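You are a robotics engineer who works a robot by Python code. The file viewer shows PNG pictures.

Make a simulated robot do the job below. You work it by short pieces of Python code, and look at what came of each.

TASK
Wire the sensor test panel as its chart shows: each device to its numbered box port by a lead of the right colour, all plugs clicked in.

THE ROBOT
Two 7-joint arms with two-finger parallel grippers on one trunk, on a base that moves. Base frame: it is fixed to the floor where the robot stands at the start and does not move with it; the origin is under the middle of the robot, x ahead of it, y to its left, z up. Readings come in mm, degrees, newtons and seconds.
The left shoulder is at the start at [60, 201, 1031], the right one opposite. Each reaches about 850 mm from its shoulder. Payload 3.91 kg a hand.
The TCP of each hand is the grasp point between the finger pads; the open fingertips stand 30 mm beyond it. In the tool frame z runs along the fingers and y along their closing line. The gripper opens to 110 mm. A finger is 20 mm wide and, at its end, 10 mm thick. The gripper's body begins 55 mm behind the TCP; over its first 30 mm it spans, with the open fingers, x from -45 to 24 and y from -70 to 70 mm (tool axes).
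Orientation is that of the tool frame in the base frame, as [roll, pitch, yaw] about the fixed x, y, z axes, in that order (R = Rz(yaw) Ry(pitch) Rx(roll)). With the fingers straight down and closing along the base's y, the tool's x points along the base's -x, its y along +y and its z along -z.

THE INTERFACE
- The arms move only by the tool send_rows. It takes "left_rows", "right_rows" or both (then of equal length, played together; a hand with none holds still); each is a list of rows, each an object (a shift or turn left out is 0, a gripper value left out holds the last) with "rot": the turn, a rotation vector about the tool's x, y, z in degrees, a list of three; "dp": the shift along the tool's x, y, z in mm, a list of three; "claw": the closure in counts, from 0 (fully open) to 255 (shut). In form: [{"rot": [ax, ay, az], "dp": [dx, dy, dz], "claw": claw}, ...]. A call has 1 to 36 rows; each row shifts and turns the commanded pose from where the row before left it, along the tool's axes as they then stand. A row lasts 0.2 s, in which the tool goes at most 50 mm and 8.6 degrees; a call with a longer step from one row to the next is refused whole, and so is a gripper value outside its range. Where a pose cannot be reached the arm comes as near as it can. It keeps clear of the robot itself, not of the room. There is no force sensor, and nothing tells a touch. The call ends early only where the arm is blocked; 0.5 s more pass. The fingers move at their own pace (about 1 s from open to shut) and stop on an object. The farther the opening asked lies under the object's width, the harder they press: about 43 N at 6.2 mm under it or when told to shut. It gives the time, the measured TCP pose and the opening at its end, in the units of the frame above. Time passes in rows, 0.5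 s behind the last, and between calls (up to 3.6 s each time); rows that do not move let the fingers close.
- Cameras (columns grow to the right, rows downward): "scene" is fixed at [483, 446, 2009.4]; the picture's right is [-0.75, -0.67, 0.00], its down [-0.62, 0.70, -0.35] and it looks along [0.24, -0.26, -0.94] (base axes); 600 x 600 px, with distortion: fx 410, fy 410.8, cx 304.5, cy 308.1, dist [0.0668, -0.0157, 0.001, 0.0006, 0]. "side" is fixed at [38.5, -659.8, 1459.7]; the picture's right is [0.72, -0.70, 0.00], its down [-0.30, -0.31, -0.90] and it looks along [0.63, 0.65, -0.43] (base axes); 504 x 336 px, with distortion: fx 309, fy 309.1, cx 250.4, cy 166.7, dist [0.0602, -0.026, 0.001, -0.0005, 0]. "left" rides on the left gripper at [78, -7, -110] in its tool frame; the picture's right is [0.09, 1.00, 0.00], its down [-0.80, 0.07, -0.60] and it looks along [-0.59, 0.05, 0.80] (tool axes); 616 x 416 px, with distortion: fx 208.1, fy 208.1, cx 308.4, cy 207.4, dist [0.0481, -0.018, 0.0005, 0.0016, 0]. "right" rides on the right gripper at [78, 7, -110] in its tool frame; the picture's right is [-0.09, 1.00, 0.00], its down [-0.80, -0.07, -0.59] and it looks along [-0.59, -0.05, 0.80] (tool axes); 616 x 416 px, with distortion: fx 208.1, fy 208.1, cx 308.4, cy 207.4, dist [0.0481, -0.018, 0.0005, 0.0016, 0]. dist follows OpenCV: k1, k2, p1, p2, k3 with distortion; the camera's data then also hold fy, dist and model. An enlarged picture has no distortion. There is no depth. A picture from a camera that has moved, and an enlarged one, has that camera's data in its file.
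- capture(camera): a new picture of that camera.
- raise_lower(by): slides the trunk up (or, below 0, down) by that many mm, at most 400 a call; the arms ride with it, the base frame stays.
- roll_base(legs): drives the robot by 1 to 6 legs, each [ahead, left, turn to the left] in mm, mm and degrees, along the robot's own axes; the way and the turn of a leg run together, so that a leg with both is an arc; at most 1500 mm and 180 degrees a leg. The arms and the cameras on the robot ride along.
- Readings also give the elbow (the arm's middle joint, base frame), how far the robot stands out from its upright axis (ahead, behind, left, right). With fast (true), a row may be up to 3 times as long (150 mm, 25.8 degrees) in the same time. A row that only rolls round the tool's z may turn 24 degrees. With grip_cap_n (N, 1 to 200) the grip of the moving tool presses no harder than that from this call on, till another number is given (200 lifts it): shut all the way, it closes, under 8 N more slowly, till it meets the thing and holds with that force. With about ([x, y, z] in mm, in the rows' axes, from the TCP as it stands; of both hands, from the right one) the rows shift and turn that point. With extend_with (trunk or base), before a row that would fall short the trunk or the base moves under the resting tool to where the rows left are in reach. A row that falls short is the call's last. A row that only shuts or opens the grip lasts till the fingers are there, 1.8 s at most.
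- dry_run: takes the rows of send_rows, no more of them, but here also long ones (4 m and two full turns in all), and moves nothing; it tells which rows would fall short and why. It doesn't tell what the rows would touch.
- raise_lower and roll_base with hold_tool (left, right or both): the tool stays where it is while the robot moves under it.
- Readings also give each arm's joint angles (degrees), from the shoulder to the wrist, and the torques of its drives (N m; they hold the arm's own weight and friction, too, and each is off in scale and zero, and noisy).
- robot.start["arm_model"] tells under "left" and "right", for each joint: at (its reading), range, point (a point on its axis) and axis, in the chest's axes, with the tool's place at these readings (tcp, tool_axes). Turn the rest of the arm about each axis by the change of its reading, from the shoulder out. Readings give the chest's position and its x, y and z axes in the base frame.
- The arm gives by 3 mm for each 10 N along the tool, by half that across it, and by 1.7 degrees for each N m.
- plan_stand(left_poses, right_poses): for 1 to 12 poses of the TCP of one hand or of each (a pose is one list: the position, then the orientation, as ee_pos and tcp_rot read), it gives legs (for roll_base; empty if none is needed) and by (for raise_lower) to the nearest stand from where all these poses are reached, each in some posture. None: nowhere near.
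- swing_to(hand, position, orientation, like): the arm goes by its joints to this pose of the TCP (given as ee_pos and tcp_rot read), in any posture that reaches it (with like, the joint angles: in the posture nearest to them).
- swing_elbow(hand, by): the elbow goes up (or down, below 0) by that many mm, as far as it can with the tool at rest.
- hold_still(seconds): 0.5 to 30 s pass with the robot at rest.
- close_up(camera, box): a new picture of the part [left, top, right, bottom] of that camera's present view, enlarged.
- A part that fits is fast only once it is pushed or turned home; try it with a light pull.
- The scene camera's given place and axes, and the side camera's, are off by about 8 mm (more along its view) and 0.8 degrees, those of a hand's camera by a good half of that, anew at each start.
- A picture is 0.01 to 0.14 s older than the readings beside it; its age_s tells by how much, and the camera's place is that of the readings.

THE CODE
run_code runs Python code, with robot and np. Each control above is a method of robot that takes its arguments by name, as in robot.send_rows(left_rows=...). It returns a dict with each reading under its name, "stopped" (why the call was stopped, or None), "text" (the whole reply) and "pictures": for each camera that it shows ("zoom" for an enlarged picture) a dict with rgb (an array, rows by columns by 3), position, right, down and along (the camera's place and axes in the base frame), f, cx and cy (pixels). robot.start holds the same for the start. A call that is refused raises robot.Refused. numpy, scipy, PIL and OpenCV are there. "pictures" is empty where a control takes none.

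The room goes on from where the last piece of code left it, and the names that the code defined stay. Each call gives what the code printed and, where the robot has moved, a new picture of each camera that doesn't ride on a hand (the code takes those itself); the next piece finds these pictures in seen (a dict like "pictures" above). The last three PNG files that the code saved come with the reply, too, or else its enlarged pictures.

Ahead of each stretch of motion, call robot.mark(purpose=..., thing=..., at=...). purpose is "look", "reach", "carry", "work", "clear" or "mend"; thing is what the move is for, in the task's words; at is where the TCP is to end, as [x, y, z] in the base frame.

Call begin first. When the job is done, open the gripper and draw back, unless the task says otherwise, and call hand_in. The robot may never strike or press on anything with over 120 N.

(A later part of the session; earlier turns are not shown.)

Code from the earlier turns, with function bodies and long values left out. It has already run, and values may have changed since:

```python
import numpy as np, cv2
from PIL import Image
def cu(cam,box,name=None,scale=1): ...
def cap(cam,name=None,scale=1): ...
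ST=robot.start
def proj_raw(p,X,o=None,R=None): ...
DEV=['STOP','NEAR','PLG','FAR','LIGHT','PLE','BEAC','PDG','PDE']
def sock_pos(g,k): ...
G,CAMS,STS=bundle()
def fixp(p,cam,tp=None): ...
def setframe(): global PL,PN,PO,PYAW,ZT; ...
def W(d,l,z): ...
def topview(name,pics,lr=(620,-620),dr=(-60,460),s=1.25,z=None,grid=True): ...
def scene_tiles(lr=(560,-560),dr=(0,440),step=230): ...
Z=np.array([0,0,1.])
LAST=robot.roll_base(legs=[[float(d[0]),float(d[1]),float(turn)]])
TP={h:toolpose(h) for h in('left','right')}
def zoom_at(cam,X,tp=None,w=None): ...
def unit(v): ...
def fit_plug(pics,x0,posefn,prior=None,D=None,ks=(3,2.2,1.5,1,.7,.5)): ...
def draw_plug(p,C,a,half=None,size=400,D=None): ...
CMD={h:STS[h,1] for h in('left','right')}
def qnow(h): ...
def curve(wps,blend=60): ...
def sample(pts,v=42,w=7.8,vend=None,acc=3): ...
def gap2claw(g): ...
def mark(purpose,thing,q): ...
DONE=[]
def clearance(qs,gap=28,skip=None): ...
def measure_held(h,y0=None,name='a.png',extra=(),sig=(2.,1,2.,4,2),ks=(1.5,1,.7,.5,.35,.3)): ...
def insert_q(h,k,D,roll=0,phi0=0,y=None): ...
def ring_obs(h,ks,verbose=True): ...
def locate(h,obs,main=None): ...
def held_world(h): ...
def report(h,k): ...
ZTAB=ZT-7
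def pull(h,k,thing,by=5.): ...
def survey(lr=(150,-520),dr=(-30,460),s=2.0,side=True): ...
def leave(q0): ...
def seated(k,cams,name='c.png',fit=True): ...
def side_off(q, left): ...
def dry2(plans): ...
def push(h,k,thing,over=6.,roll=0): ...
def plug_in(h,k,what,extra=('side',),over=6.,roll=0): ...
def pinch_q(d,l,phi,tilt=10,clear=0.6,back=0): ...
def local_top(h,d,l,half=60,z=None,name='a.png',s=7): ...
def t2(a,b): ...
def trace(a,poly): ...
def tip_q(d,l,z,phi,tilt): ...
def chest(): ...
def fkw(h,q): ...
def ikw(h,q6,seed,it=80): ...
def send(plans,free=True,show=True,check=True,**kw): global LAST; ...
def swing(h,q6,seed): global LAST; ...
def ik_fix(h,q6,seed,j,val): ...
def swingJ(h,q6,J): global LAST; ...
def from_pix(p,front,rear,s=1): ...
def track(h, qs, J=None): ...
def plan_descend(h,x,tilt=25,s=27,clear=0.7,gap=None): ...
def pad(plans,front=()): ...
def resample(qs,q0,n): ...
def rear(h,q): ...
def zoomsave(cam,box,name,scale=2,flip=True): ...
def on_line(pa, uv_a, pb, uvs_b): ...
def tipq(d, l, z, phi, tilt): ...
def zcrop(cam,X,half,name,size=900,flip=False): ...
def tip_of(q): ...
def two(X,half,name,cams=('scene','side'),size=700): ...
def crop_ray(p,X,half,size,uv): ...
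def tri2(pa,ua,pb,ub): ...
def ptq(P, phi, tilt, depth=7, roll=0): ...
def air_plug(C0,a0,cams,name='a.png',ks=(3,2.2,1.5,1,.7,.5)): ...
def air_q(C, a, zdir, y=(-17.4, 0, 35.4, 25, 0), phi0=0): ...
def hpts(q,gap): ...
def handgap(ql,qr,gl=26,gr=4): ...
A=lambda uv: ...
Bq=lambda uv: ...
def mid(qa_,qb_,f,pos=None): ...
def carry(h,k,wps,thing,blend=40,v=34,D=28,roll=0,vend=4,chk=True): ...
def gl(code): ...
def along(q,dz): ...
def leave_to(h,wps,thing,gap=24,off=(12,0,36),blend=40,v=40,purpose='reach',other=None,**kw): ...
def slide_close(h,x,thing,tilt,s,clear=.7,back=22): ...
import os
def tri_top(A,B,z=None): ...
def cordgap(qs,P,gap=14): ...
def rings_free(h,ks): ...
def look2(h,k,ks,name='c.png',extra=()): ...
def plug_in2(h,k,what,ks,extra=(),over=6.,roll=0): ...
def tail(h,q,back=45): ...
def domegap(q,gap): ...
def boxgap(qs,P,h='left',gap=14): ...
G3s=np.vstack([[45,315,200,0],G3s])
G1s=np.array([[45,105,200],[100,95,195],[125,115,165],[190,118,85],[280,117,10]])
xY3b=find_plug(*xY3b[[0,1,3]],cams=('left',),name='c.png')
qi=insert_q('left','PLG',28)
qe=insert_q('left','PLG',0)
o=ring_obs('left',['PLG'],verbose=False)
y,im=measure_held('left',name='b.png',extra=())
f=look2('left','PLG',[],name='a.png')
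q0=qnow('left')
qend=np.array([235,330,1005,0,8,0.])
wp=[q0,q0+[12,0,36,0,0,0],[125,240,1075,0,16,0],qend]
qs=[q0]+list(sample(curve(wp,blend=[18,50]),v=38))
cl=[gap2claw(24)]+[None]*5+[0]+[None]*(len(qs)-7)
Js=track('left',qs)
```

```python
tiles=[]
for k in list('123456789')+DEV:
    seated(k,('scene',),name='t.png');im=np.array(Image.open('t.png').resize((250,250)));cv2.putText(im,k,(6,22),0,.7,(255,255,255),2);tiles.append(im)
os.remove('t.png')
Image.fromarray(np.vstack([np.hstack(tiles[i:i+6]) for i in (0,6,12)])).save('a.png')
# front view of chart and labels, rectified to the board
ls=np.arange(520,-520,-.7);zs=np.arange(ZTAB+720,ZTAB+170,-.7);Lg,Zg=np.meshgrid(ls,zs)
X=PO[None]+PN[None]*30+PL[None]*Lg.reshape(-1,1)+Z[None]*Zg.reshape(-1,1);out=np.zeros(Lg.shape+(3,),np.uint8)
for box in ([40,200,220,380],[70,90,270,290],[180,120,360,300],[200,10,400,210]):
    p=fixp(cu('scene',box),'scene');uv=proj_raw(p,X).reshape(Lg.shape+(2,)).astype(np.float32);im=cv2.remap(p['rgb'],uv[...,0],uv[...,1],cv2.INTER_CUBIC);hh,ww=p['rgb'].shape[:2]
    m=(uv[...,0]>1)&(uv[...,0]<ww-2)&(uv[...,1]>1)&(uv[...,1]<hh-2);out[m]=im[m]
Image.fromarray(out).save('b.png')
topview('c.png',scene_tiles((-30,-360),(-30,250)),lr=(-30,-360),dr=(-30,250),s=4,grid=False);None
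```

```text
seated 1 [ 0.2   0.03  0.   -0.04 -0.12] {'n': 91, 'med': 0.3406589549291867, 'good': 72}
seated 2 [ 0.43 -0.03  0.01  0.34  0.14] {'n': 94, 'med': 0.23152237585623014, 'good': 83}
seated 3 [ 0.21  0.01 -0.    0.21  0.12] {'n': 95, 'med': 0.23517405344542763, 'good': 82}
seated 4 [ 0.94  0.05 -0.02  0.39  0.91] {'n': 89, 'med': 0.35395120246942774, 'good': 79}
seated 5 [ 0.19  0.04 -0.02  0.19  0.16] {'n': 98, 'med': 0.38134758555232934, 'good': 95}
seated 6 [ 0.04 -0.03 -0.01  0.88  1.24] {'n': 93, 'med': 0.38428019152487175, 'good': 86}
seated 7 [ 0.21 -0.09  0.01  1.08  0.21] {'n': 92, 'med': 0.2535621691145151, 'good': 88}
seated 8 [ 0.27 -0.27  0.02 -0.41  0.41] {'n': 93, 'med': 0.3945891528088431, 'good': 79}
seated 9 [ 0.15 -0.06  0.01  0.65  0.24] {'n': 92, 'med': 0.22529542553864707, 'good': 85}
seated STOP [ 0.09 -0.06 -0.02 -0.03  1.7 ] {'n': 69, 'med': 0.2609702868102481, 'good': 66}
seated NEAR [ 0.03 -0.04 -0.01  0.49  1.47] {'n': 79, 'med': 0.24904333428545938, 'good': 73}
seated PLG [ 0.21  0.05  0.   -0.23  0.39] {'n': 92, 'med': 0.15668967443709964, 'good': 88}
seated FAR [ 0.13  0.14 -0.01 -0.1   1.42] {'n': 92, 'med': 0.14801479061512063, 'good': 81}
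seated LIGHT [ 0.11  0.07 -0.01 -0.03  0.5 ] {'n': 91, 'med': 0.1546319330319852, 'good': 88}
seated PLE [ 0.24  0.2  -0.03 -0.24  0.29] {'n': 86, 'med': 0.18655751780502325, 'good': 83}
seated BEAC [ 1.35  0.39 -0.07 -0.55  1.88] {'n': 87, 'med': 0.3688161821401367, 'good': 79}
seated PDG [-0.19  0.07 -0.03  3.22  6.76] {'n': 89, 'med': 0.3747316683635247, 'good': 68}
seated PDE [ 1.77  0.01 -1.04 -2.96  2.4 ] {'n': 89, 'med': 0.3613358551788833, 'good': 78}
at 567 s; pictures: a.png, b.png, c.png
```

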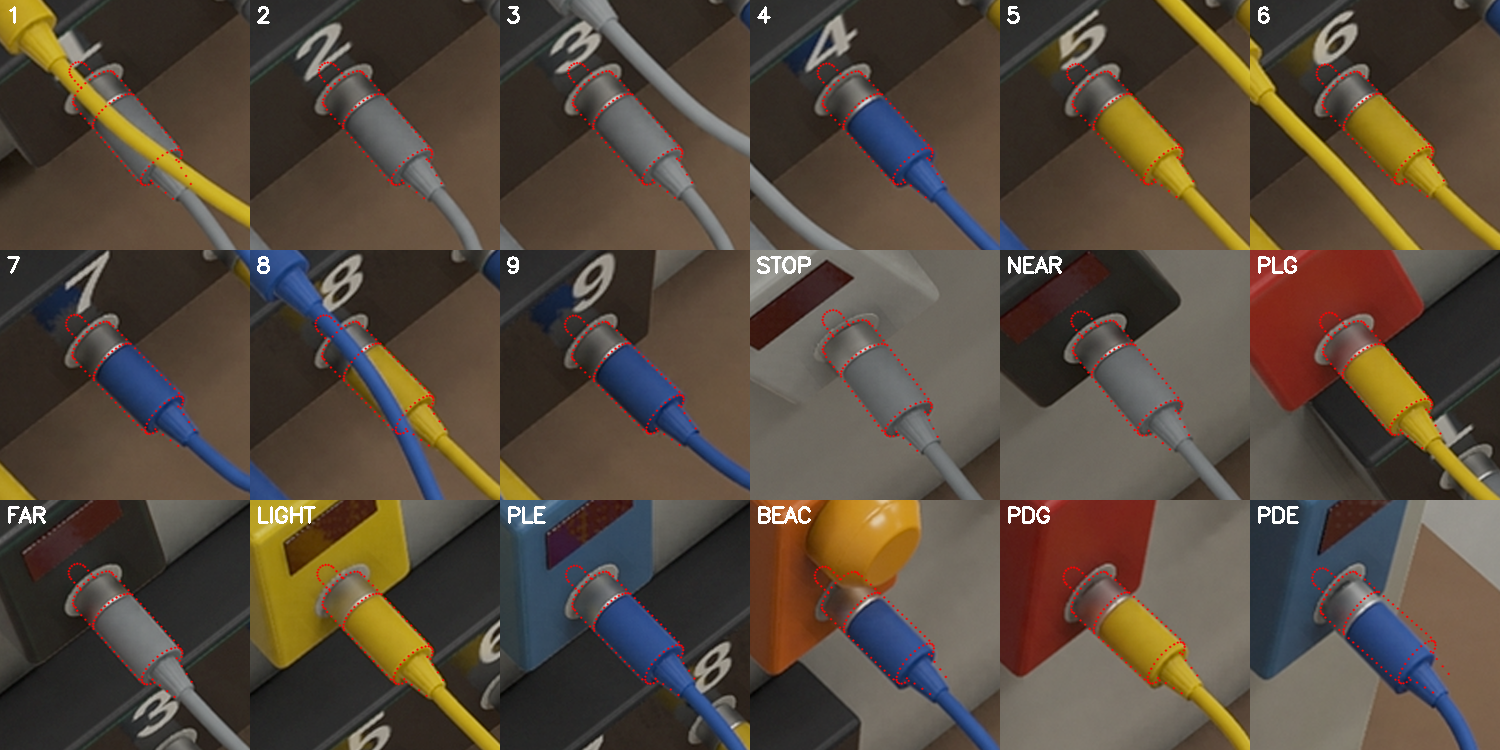

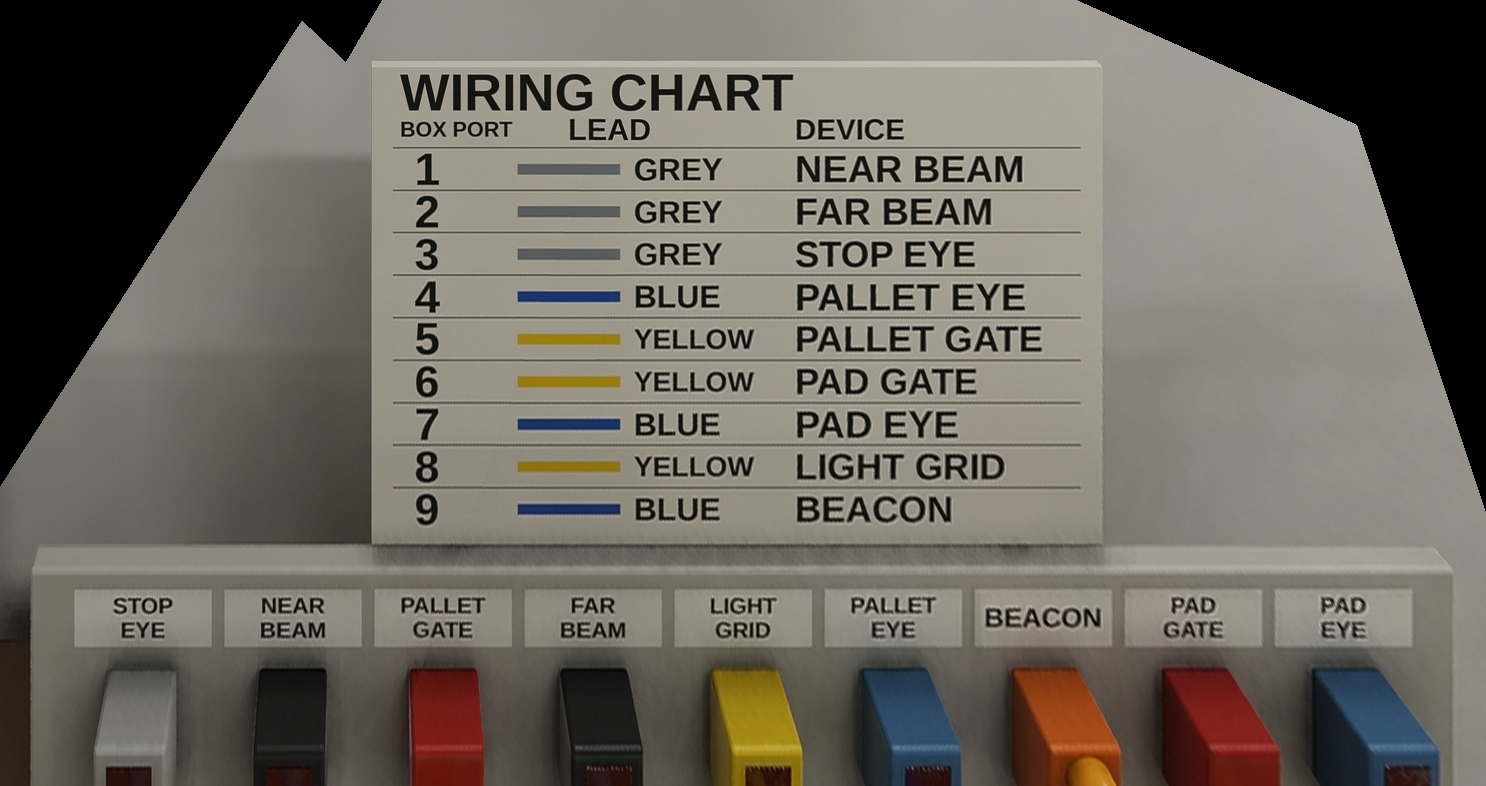

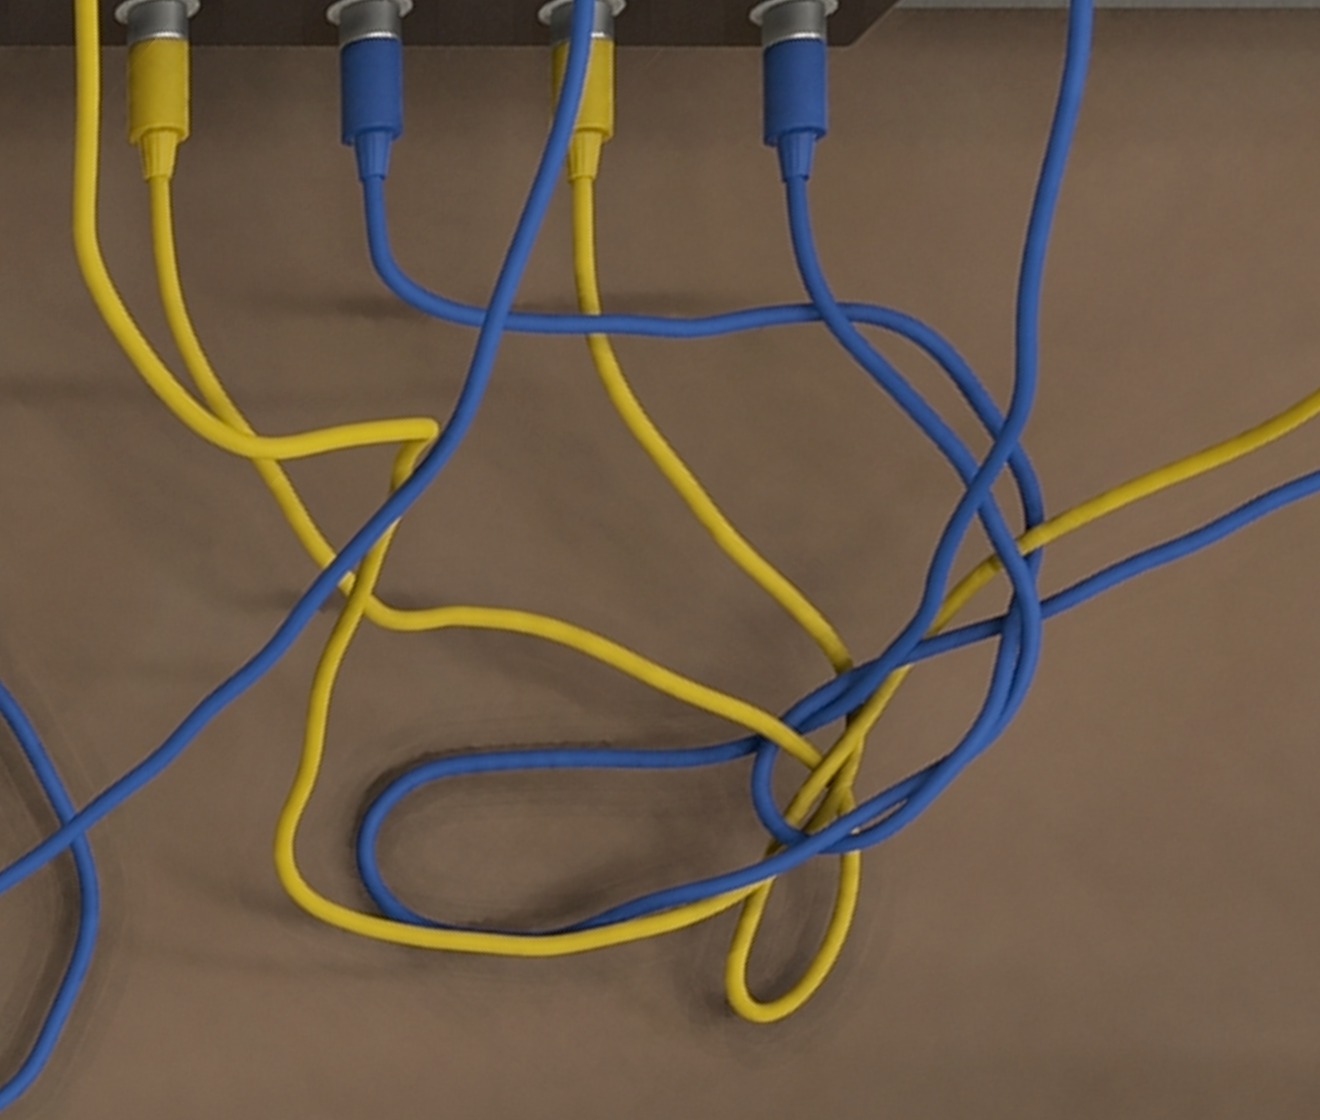

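```python
for k,nm in (('PDE','a.png'),('PDG','b.png'),('BEAC','c.png')):
    S=sock_pos(G,k);ims=[]
    for c in ('scene','right','side'):
        try:
            p=zoom_at(c,S-PN*18,TP.get(c));c0=proj_raw(p,S-PN*18)[0];hw=36*p['f']/((S-p['position'])@p['along']);sc=260/hw
            Mx=np.array([[sc,0,260-sc*c0[0]],[0,sc,260-sc*c0[1]]]);im=cv2.warpAffine(p['rgb'],Mx,(520,520),flags=cv2.INTER_CUBIC)
            im=(255*(im/255.)**.75).astype(np.uint8);th=np.linspace(0,2*np.pi,30)
            for d,r in ((0,9.5),(30,7)):
                for u in proj_raw(p,S-PN*d+r*(np.cos(th)[:,None]*PL+np.sin(th)[:,None]*Z)): cv2.circle(im,tuple(int(round(v)) for v in Mx@[u[0],u[1],1]),1,(255,0,0),-1)
            ims.append(im)
        except Exception as e: print(k,c,e)
    Image.fromarray(np.hstack(ims)).save(nm)
```

```text
at 567 s; pictures: a.png, b.png, c.png
```

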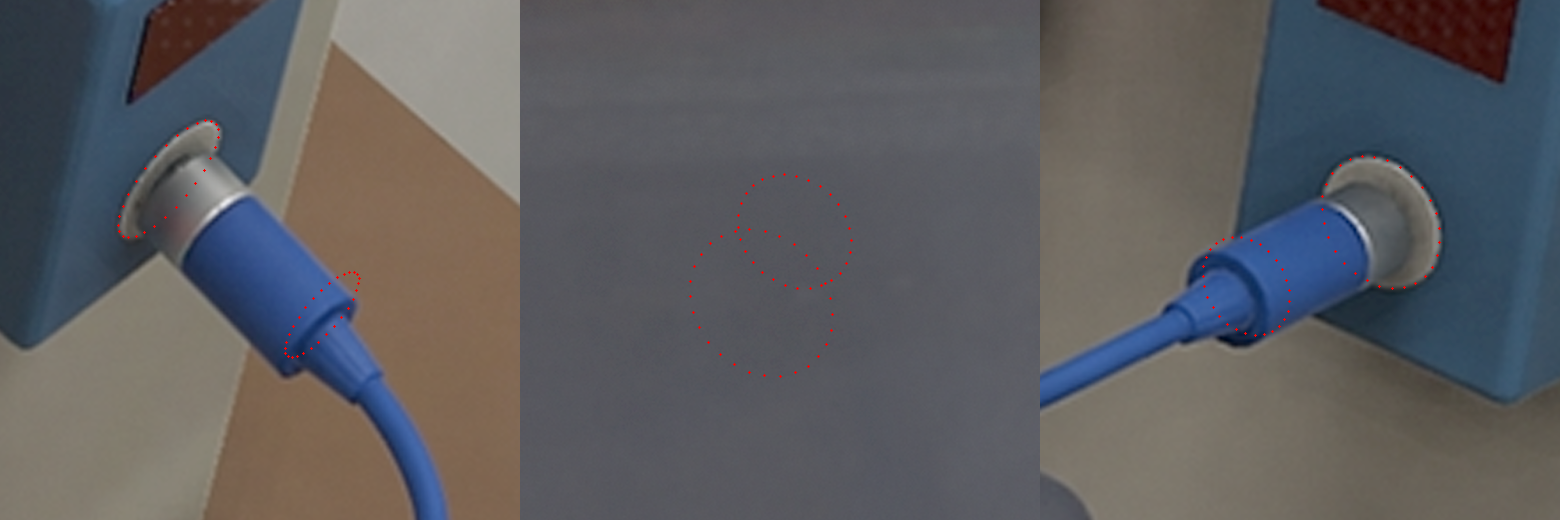

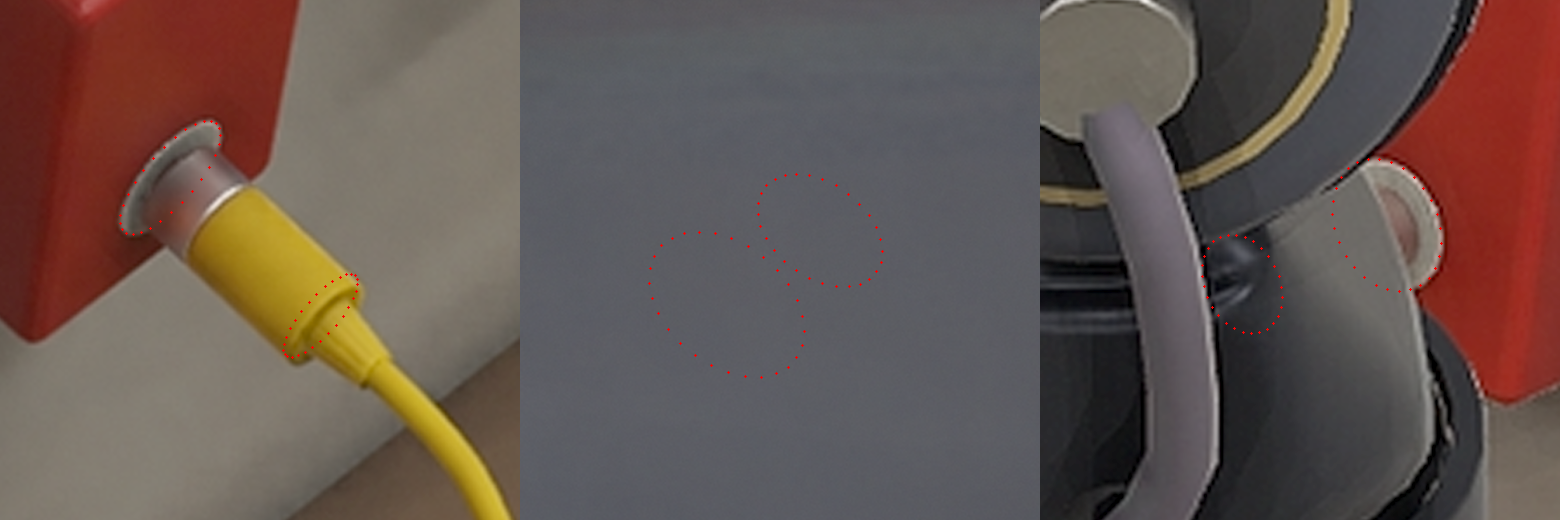

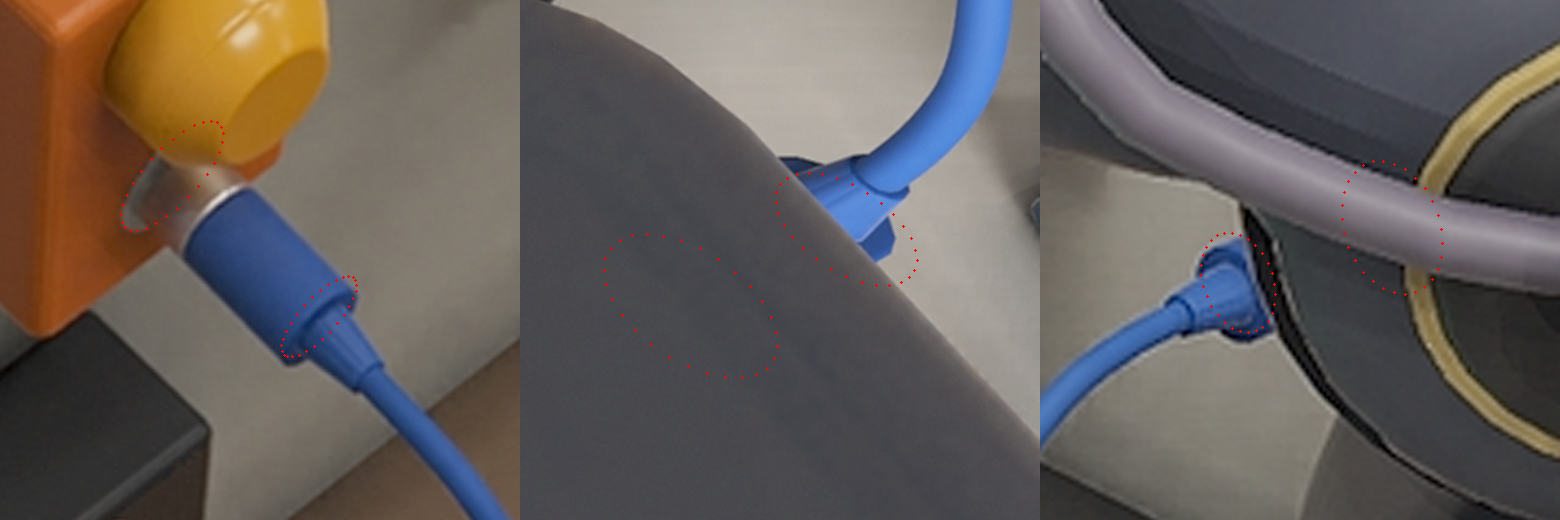

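```python
def seat2(k,cams,size=420):
    S=sock_pos(G,k);ps=[zoom_at(c,S-PN*14,TP.get(c)) for c in cams]
    # y: offset of the collar's face (d,l,z), yaw, pitch
    def f(y): a=unit(PN+PL*np.radians(y[3])+Z*np.radians(y[4]));return S-PN*y[0]+PL*y[1]+Z*y[2],a
    y,q=fit_plug(ps,np.zeros(5),f,prior=lambda y:y/np.array([4,2,2,8,8]),ks=(2.5,1.5,1,.7,.5,.35));print(k,cams,np.round(y,2),q)
    return np.hstack([draw_plug(p,*f(y),size=size) for p in ps])
ims=[seat2(k,('scene','side')) for k in ('PDE','6','7','9','5','4')]
Image.fromarray(np.vstack([np.hstack(ims[i:i+2]) for i in (0,2,4)])).save('a.png')
two(W(110,-300,900),200,'b.png',('scene','side'))
cap('right','c.png',2);None
```

```text
PDE ('scene', 'side') [ 1.74  0.31 -0.56 -2.35  3.41] {'n': 186, 'med': 0.32422386491093214, 'good': 165}
6 ('scene', 'side') [ 0.16 -0.06  0.02  0.58  0.41] {'n': 196, 'med': 0.3552682264040308, 'good': 172}
7 ('scene', 'side') [ 0.26 -0.12 -0.14  1.02 -0.02] {'n': 195, 'med': 0.23071269405466685, 'good': 177}
9 ('scene', 'side') [-0.05  0.43  1.67  2.6   5.77] {'n': 158, 'med': 0.350717209892975, 'good': 127}
5 ('scene', 'side') [ 0.19  0.05 -0.04  0.2   0.08] {'n': 201, 'med': 0.33335036604925716, 'good': 181}
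4 ('scene', 'side') [ 1.06  0.12 -0.07  0.5   0.43] {'n': 192, 'med': 0.40526696913293314, 'good': 151}
at 567 s; pictures: a.png, b.png, c.png
```

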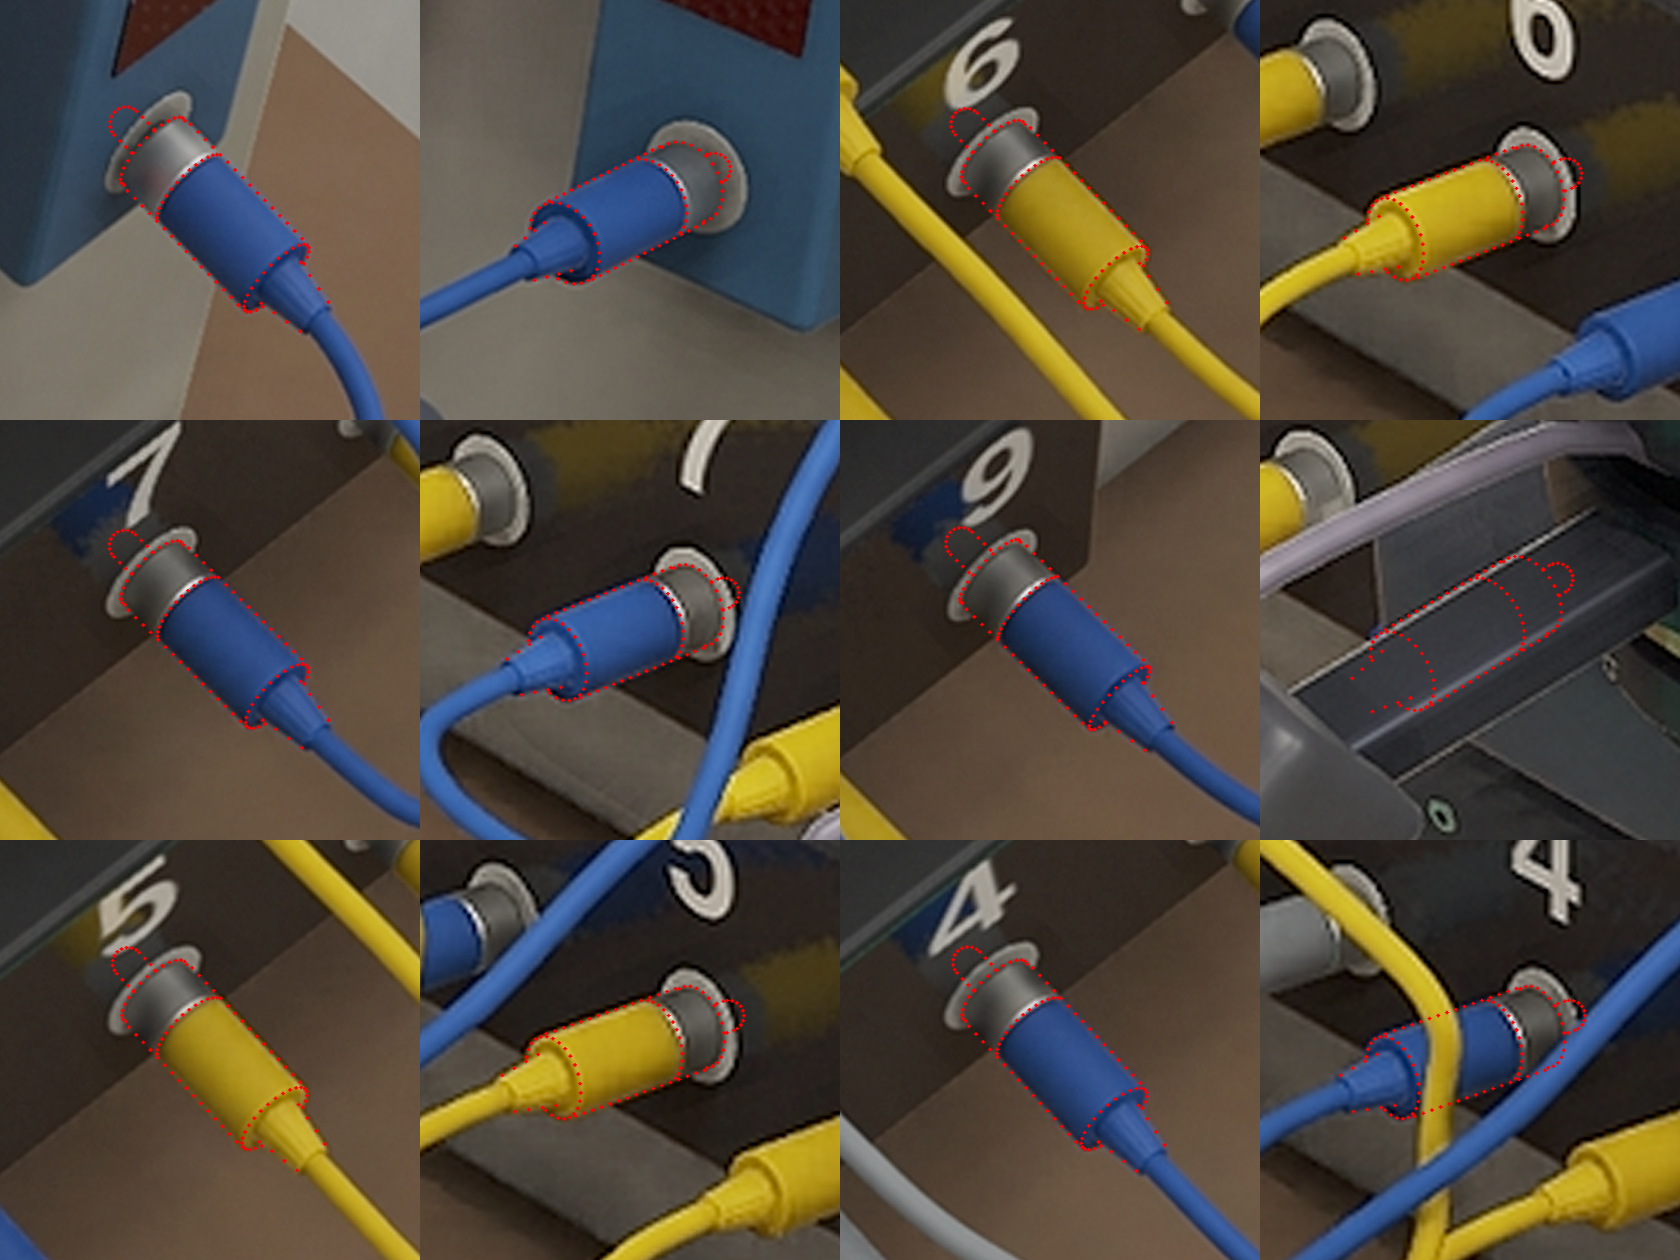

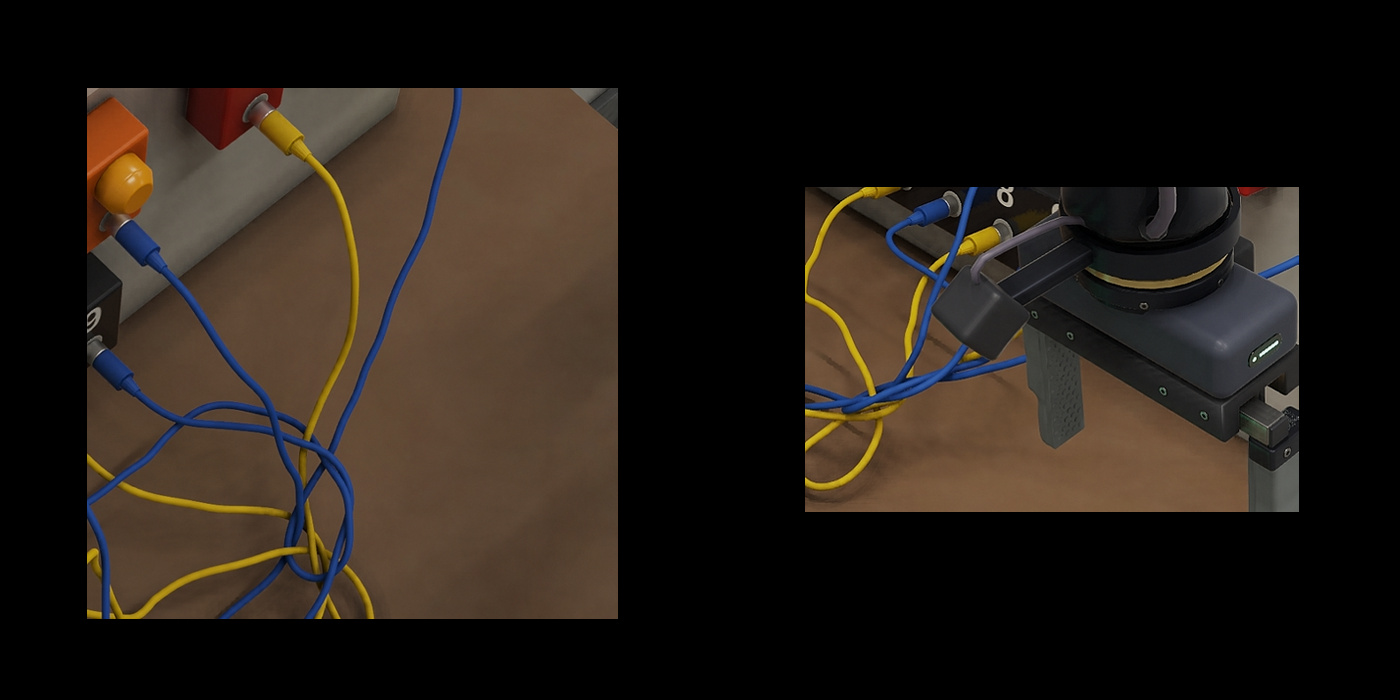

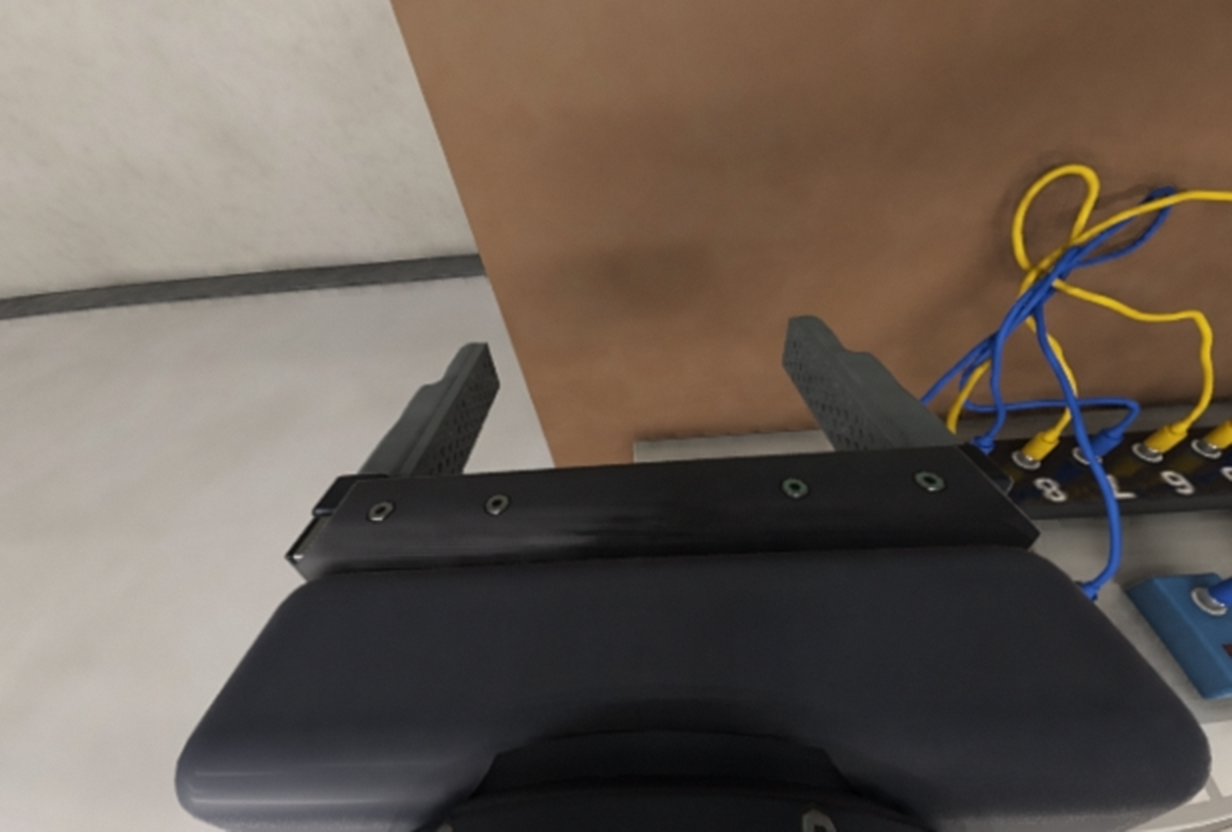

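```python
def seat3(k,cams,size=400,sig=(4,.4,.4,2.5,2.5)):
    S=sock_pos(G,k);ps=[zoom_at(c,S-PN*14,TP.get(c)) for c in cams]
    def f(y): a=unit(PN+PL*np.radians(y[3])+Z*np.radians(y[4]));return S-PN*y[0]+PL*y[1]+Z*y[2],a
    y,q=fit_plug(ps,np.zeros(5),f,prior=lambda y:y/np.array(sig),ks=(2,1.5,1,.7,.5,.35));print(k,cams,np.round(y,2),q)
    return np.hstack([draw_plug(p,*f(y),size=size) for p in ps])
ims=[seat3(k,('scene','side')) for k in ('1','2','3','8')]
Image.fromarray(np.vstack([np.hstack(ims[i:i+2]) for i in (0,2)])).save('a.png')
# collars enlarged, unmarked, for a look by eye
tiles=[]
for k in list('123456789')+DEV:
    S=sock_pos(G,k);p=zoom_at('scene',S-PN*5,None);c0=proj_raw(p,S-PN*5)[0];hw=14*p['f']/((S-p['position'])@p['along']);sc=125/hw
    Mx=np.array([[sc,0,125-sc*c0[0]],[0,sc,125-sc*c0[1]]]);im=cv2.warpAffine(p['rgb'],Mx,(250,250),flags=cv2.INTER_CUBIC);im=(255*(im/255.)**.75).astype(np.uint8)
    th=np.linspace(0.15,np.pi-.15,9)
    for u in proj_raw(p,S-PN*8.5+7*(np.cos(th)[:,None]*PL+np.sin(th)[:,None]*Z)): cv2.circle(im,tuple(int(round(v)) for v in Mx@[u[0],u[1],1]),1,(255,0,0),-1)
    cv2.putText(im,k,(6,22),0,.7,(255,255,255),2);tiles.append(im)
Image.fromarray(np.vstack([np.hstack(tiles[i:i+6]) for i in (0,6,12)])).save('b.png')
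for k in ('BEAC','PDG','PLE'): seat3(k,('scene',),sig=(4,.3,.3,1.,1.))
```

```text
1 ('scene', 'side') [-1.23 -0.17  0.16 -0.92  1.63] {'n': 173, 'med': 0.4197595706498116, 'good': 127}
2 ('scene', 'side') [ 0.41 -0.03  0.    0.36  0.1 ] {'n': 198, 'med': 0.23760969275017432, 'good': 161}
3 ('scene', 'side') [ 0.14  0.01 -0.09  0.29  0.2 ] {'n': 199, 'med': 0.2679865140163068, 'good': 147}
8 ('scene', 'side') [ 0.25 -0.15  0.07 -0.09  0.78] {'n': 196, 'med': 0.4103788446915529, 'good': 150}
BEAC ('scene',) [ 1.33  0.43 -0.06 -0.44  1.96] {'n': 86, 'med': 0.38832569246248083, 'good': 79}
PDG ('scene',) [ 1.93  0.09 -0.07 -0.58  0.1 ] {'n': 91, 'med': 0.326561346056551, 'good': 77}
PLE ('scene',) [ 0.24  0.2  -0.03 -0.21  0.34] {'n': 87, 'med': 0.17718006454139257, 'good': 83}
at 567 s; pictures: a.png, b.png
```

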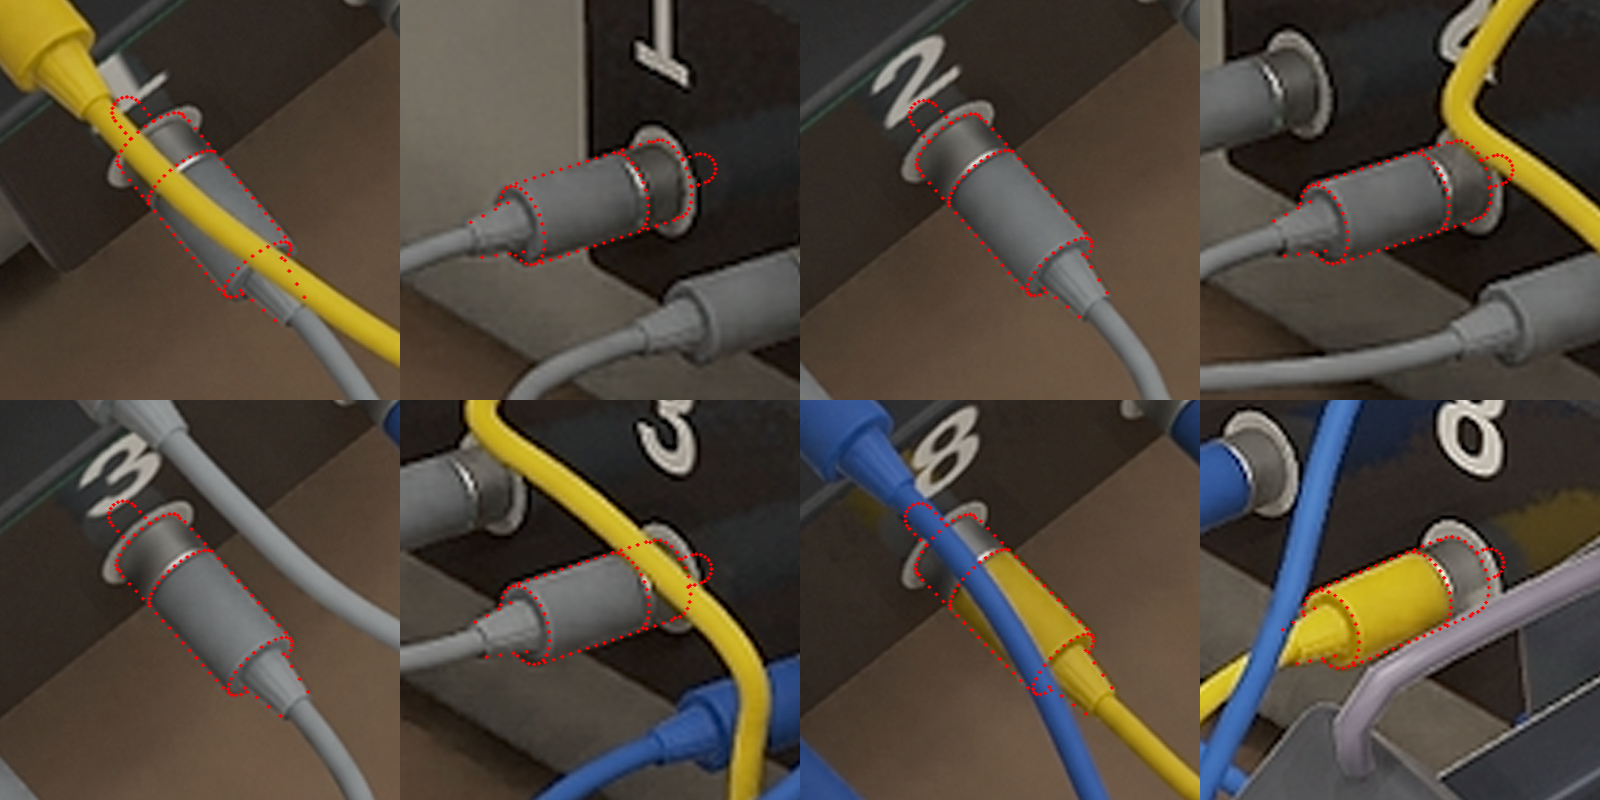

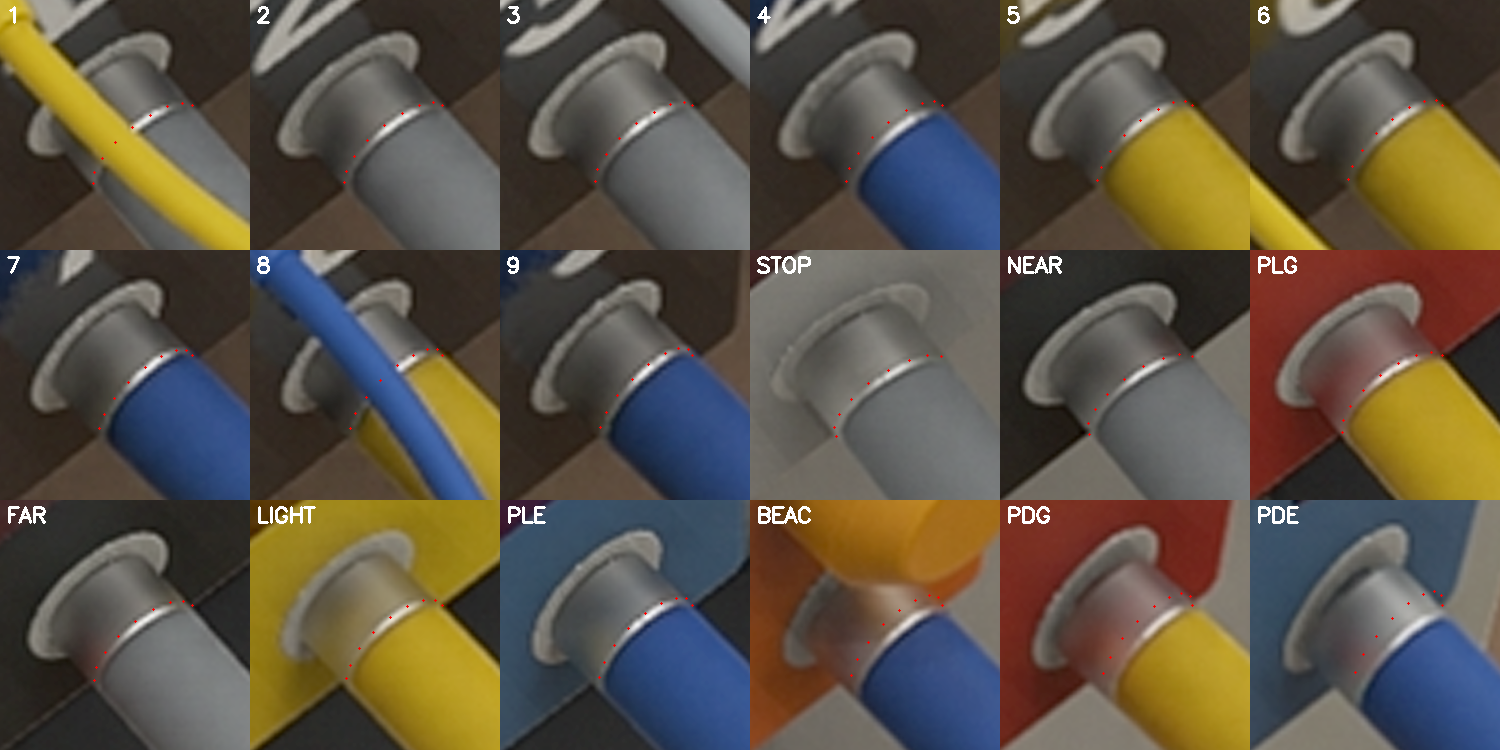

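```python
import glob
fs=sorted(glob.glob('pics/*.png'),key=os.path.getmtime);print(len(fs),fs[:5],fs[-5:])
im=Image.open([f for f in fs if 'zoom' in f][-1]);print(im.size,im.info)
```

```text
1924 ['pics/1115_zoom.png', 'pics/1844_zoom.png', 'pics/011_zoom.png', 'pics/136_right.png', 'pics/106_zoom.png'] ['pics/1538_zoom.png', 'pics/445_scene.png', 'pics/501_left.png', 'pics/503_side.png', 'pics/123_zoom.png']
(616, 417) {}
at 567 s; pictures: none, as the robot has not moved
```

```python
fs=sorted(glob.glob('pics/*.png'),key=lambda f:int(os.path.basename(f).split('_')[0]))
info=[(int(os.path.basename(f).split('_')[0]),os.path.basename(f).split('_')[1][:-4],Image.open(f).size,f) for f in fs if int(os.path.basename(f).split('_')[0])>1100]
print([ (n,k) for n,k,s,f in info if k=='scene'])
Z600=[(n,f) for n,k,s,f in info if k=='zoom' and s==(600,600)];print(len(Z600))
ref=cv2.cvtColor(robot.capture(camera='scene')['pictures']['scene']['rgb'],cv2.COLOR_RGB2GRAY)
base=fixp(ST['pictures']['scene'],'scene');UV={k:proj_raw(base,sock_pos(G,k))[0] for k in list('123456789')+DEV}
hits={k:[] for k in UV}
for n,f in Z600:
    g=cv2.cvtColor(np.array(Image.open(f).convert('RGB')),cv2.COLOR_RGB2GRAY);best=None
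    for w in (100,120):
        t=cv2.resize(g,(w,w),interpolation=cv2.INTER_AREA);r=cv2.matchTemplate(ref,t,cv2.TM_CCOEFF_NORMED);_,mx,_,loc=cv2.minMaxLoc(r)
        if best is None or mx>best[0]: best=(mx,loc,w)
    if best[0]>.6:
        for k,u in UV.items():
            x=(u-best[1])*600/best[2]
            if 50<x[0]<530 and 50<x[1]<530: hits[k].append((n,f,x,best[2],round(best[0],2)))
for k in ('PDG','BEAC','PDE','4','2'): print(k,[(h[0],h[3]) for h in hits[k]])
```

```text
[(1103, 'scene'), (1110, 'scene'), (1111, 'scene'), (1139, 'scene'), (1140, 'scene'), (1181, 'scene'), (1202, 'scene'), (1203, 'scene'), (1232, 'scene'), (1249, 'scene'), (1256, 'scene'), (1264, 'scene'), (1265, 'scene'), (1270, 'scene'), (1278, 'scene'), (1307, 'scene'), (1319, 'scene'), (1326, 'scene'), (1332, 'scene'), (1348, 'scene'), (1357, 'scene'), (1359, 'scene'), (1367, 'scene'), (1396, 'scene'), (1417, 'scene'), (1430, 'scene'), (1434, 'scene'), (1445, 'scene'), (1474, 'scene'), (1491, 'scene'), (1504, 'scene'), (1508, 'scene'), (1520, 'scene'), (1541, 'scene'), (1544, 'scene'), (1571, 'scene'), (1591, 'scene'), (1605, 'scene'), (1616, 'scene'), (1619, 'scene'), (1646, 'scene'), (1655, 'scene'), (1684, 'scene'), (1702, 'scene'), (1708, 'scene'), (1719, 'scene'), (1725, 'scene'), (1737, 'scene'), (1751, 'scene'), (1775, 'scene'), (1777, 'scene'), (1786, 'scene'), (1815, 'scene'), (1829, 'scene'), (1836, 'scene'), (1841, 'scene'), (1864, 'scene'), (1865, 'scene'), (1893, 'scene'), (1904, 'scene'), (1914, 'scene'), (1920, 'scene'), (1931, 'scene'), (1942, 'scene'), (1955, 'scene'), (1964, 'scene'), (1968, 'scene'), (1987, 'scene'), (2010, 'scene')]
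268
PDG [(1118, 120), (1288, 120), (1354, 100), (1377, 120), (1421, 100), (1423, 100), (1576, 120), (1623, 120), (1665, 120), (1747, 120), (1796, 120), (1981, 120), (1984, 120), (2003, 100), (2004, 100), (2005, 100), (2015, 100), (2018, 100), (2021, 100), (2024, 100), (2062, 100), (2063, 100), (2064, 100), (2065, 100), (2066, 100)]
BEAC [(1115, 120), (1288, 120), (1354, 100), (1377, 120), (1421, 100), (1423, 100), (1574, 120), (1603, 100), (1620, 120), (1623, 120), (1624, 120), (1665, 120), (1747, 120), (1796, 120), (1952, 120), (1978, 120), (1981, 120), (1982, 120), (1995, 100), (1996, 100), (2002, 100), (2003, 100), (2004, 100), (2013, 120), (2018, 100), (2021, 100), (2030, 100), (2045, 100), (2054, 100), (2055, 100), (2061, 100), (2062, 100), (2063, 100), (2065, 100), (2066, 100), (2067, 100)]
PDE [(1118, 120), (1576, 120), (1981, 120), (1984, 120), (1985, 120), (2004, 100), (2005, 100), (2015, 100), (2018, 100), (2024, 100), (2063, 100), (2064, 100), (2066, 100)]
4 [(1210, 120), (1282, 120), (1285, 120), (1371, 120), (1374, 120), (1449, 120), (1452, 120), (1551, 120), (1572, 120), (1620, 120), (1626, 120), (1659, 120), (1662, 120), (1741, 120), (1744, 120), (1790, 120), (1793, 120), (1848, 120), (1908, 120), (1911, 120), (1924, 120), (1927, 120), (1946, 120), (1949, 120), (1975, 120), (1976, 120), (1978, 120), (1988, 100), (1989, 100), (1990, 100), (1991, 100), (1992, 100), (1993, 100), (1994, 100), (2000, 100), (2001, 100), (2011, 120), (2026, 100), (2028, 100), (2032, 100), (2034, 100), (2039, 100), (2041, 100), (2043, 100), (2048, 100), (2049, 100), (2050, 100), (2051, 100), (2052, 100), (2053, 100), (2059, 100), (2060, 100)]
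2 [(1282, 120), (1371, 120), (1449, 120), (1626, 120), (1659, 120), (1741, 120), (1790, 120), (1845, 120), (1848, 120), (1908, 120), (1924, 120), (1946, 120), (1972, 120), (1975, 120), (1976, 120), (1988, 100), (1989, 100), (1990, 100), (1991, 100), (1999, 100), (2000, 100), (2034, 100), (2039, 100), (2041, 100), (2043, 100), (2047, 100), (2048, 100), (2049, 100), (2050, 100), (2051, 100), (2058, 100), (2059, 100)]
at 567 s; pictures: none, as the robot has not moved
```

```python
rows=[]
for k,ns in (('PDG',[1288,1377,1423,1576,1665,1796,1981]),('BEAC',[1574,1603,1620,1665,1747,1796,1981]),('PDE',[1576,1981]),('4',[1572,1620,1659,1741,1790,1908,1975]),('2',[1282,1449,1659,1790,1908,1946,1975])):
    t=[]
    for h in hits[k]:
        if h[0] in ns:
            im=np.array(Image.open(h[1]).convert('RGB'));sc=3.3*h[3]/120;c=h[2]+np.array([12,12])
            Mx=np.array([[sc,0,105-sc*c[0]],[0,sc,105-sc*c[1]]]);im=cv2.warpAffine(im,Mx,(210,210),flags=cv2.INTER_CUBIC);im=(255*(im/255.)**.75).astype(np.uint8)
            cv2.putText(im,f'{k} {h[0]}',(4,16),0,.5,(255,255,255),1);t.append(im)
    rows.append(np.hstack(t+[np.zeros((210,210,3),np.uint8)]*(7-len(t))))
Image.fromarray(np.vstack(rows)).save('a.png')
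```

```text
at 567 s; pictures: a.png
```

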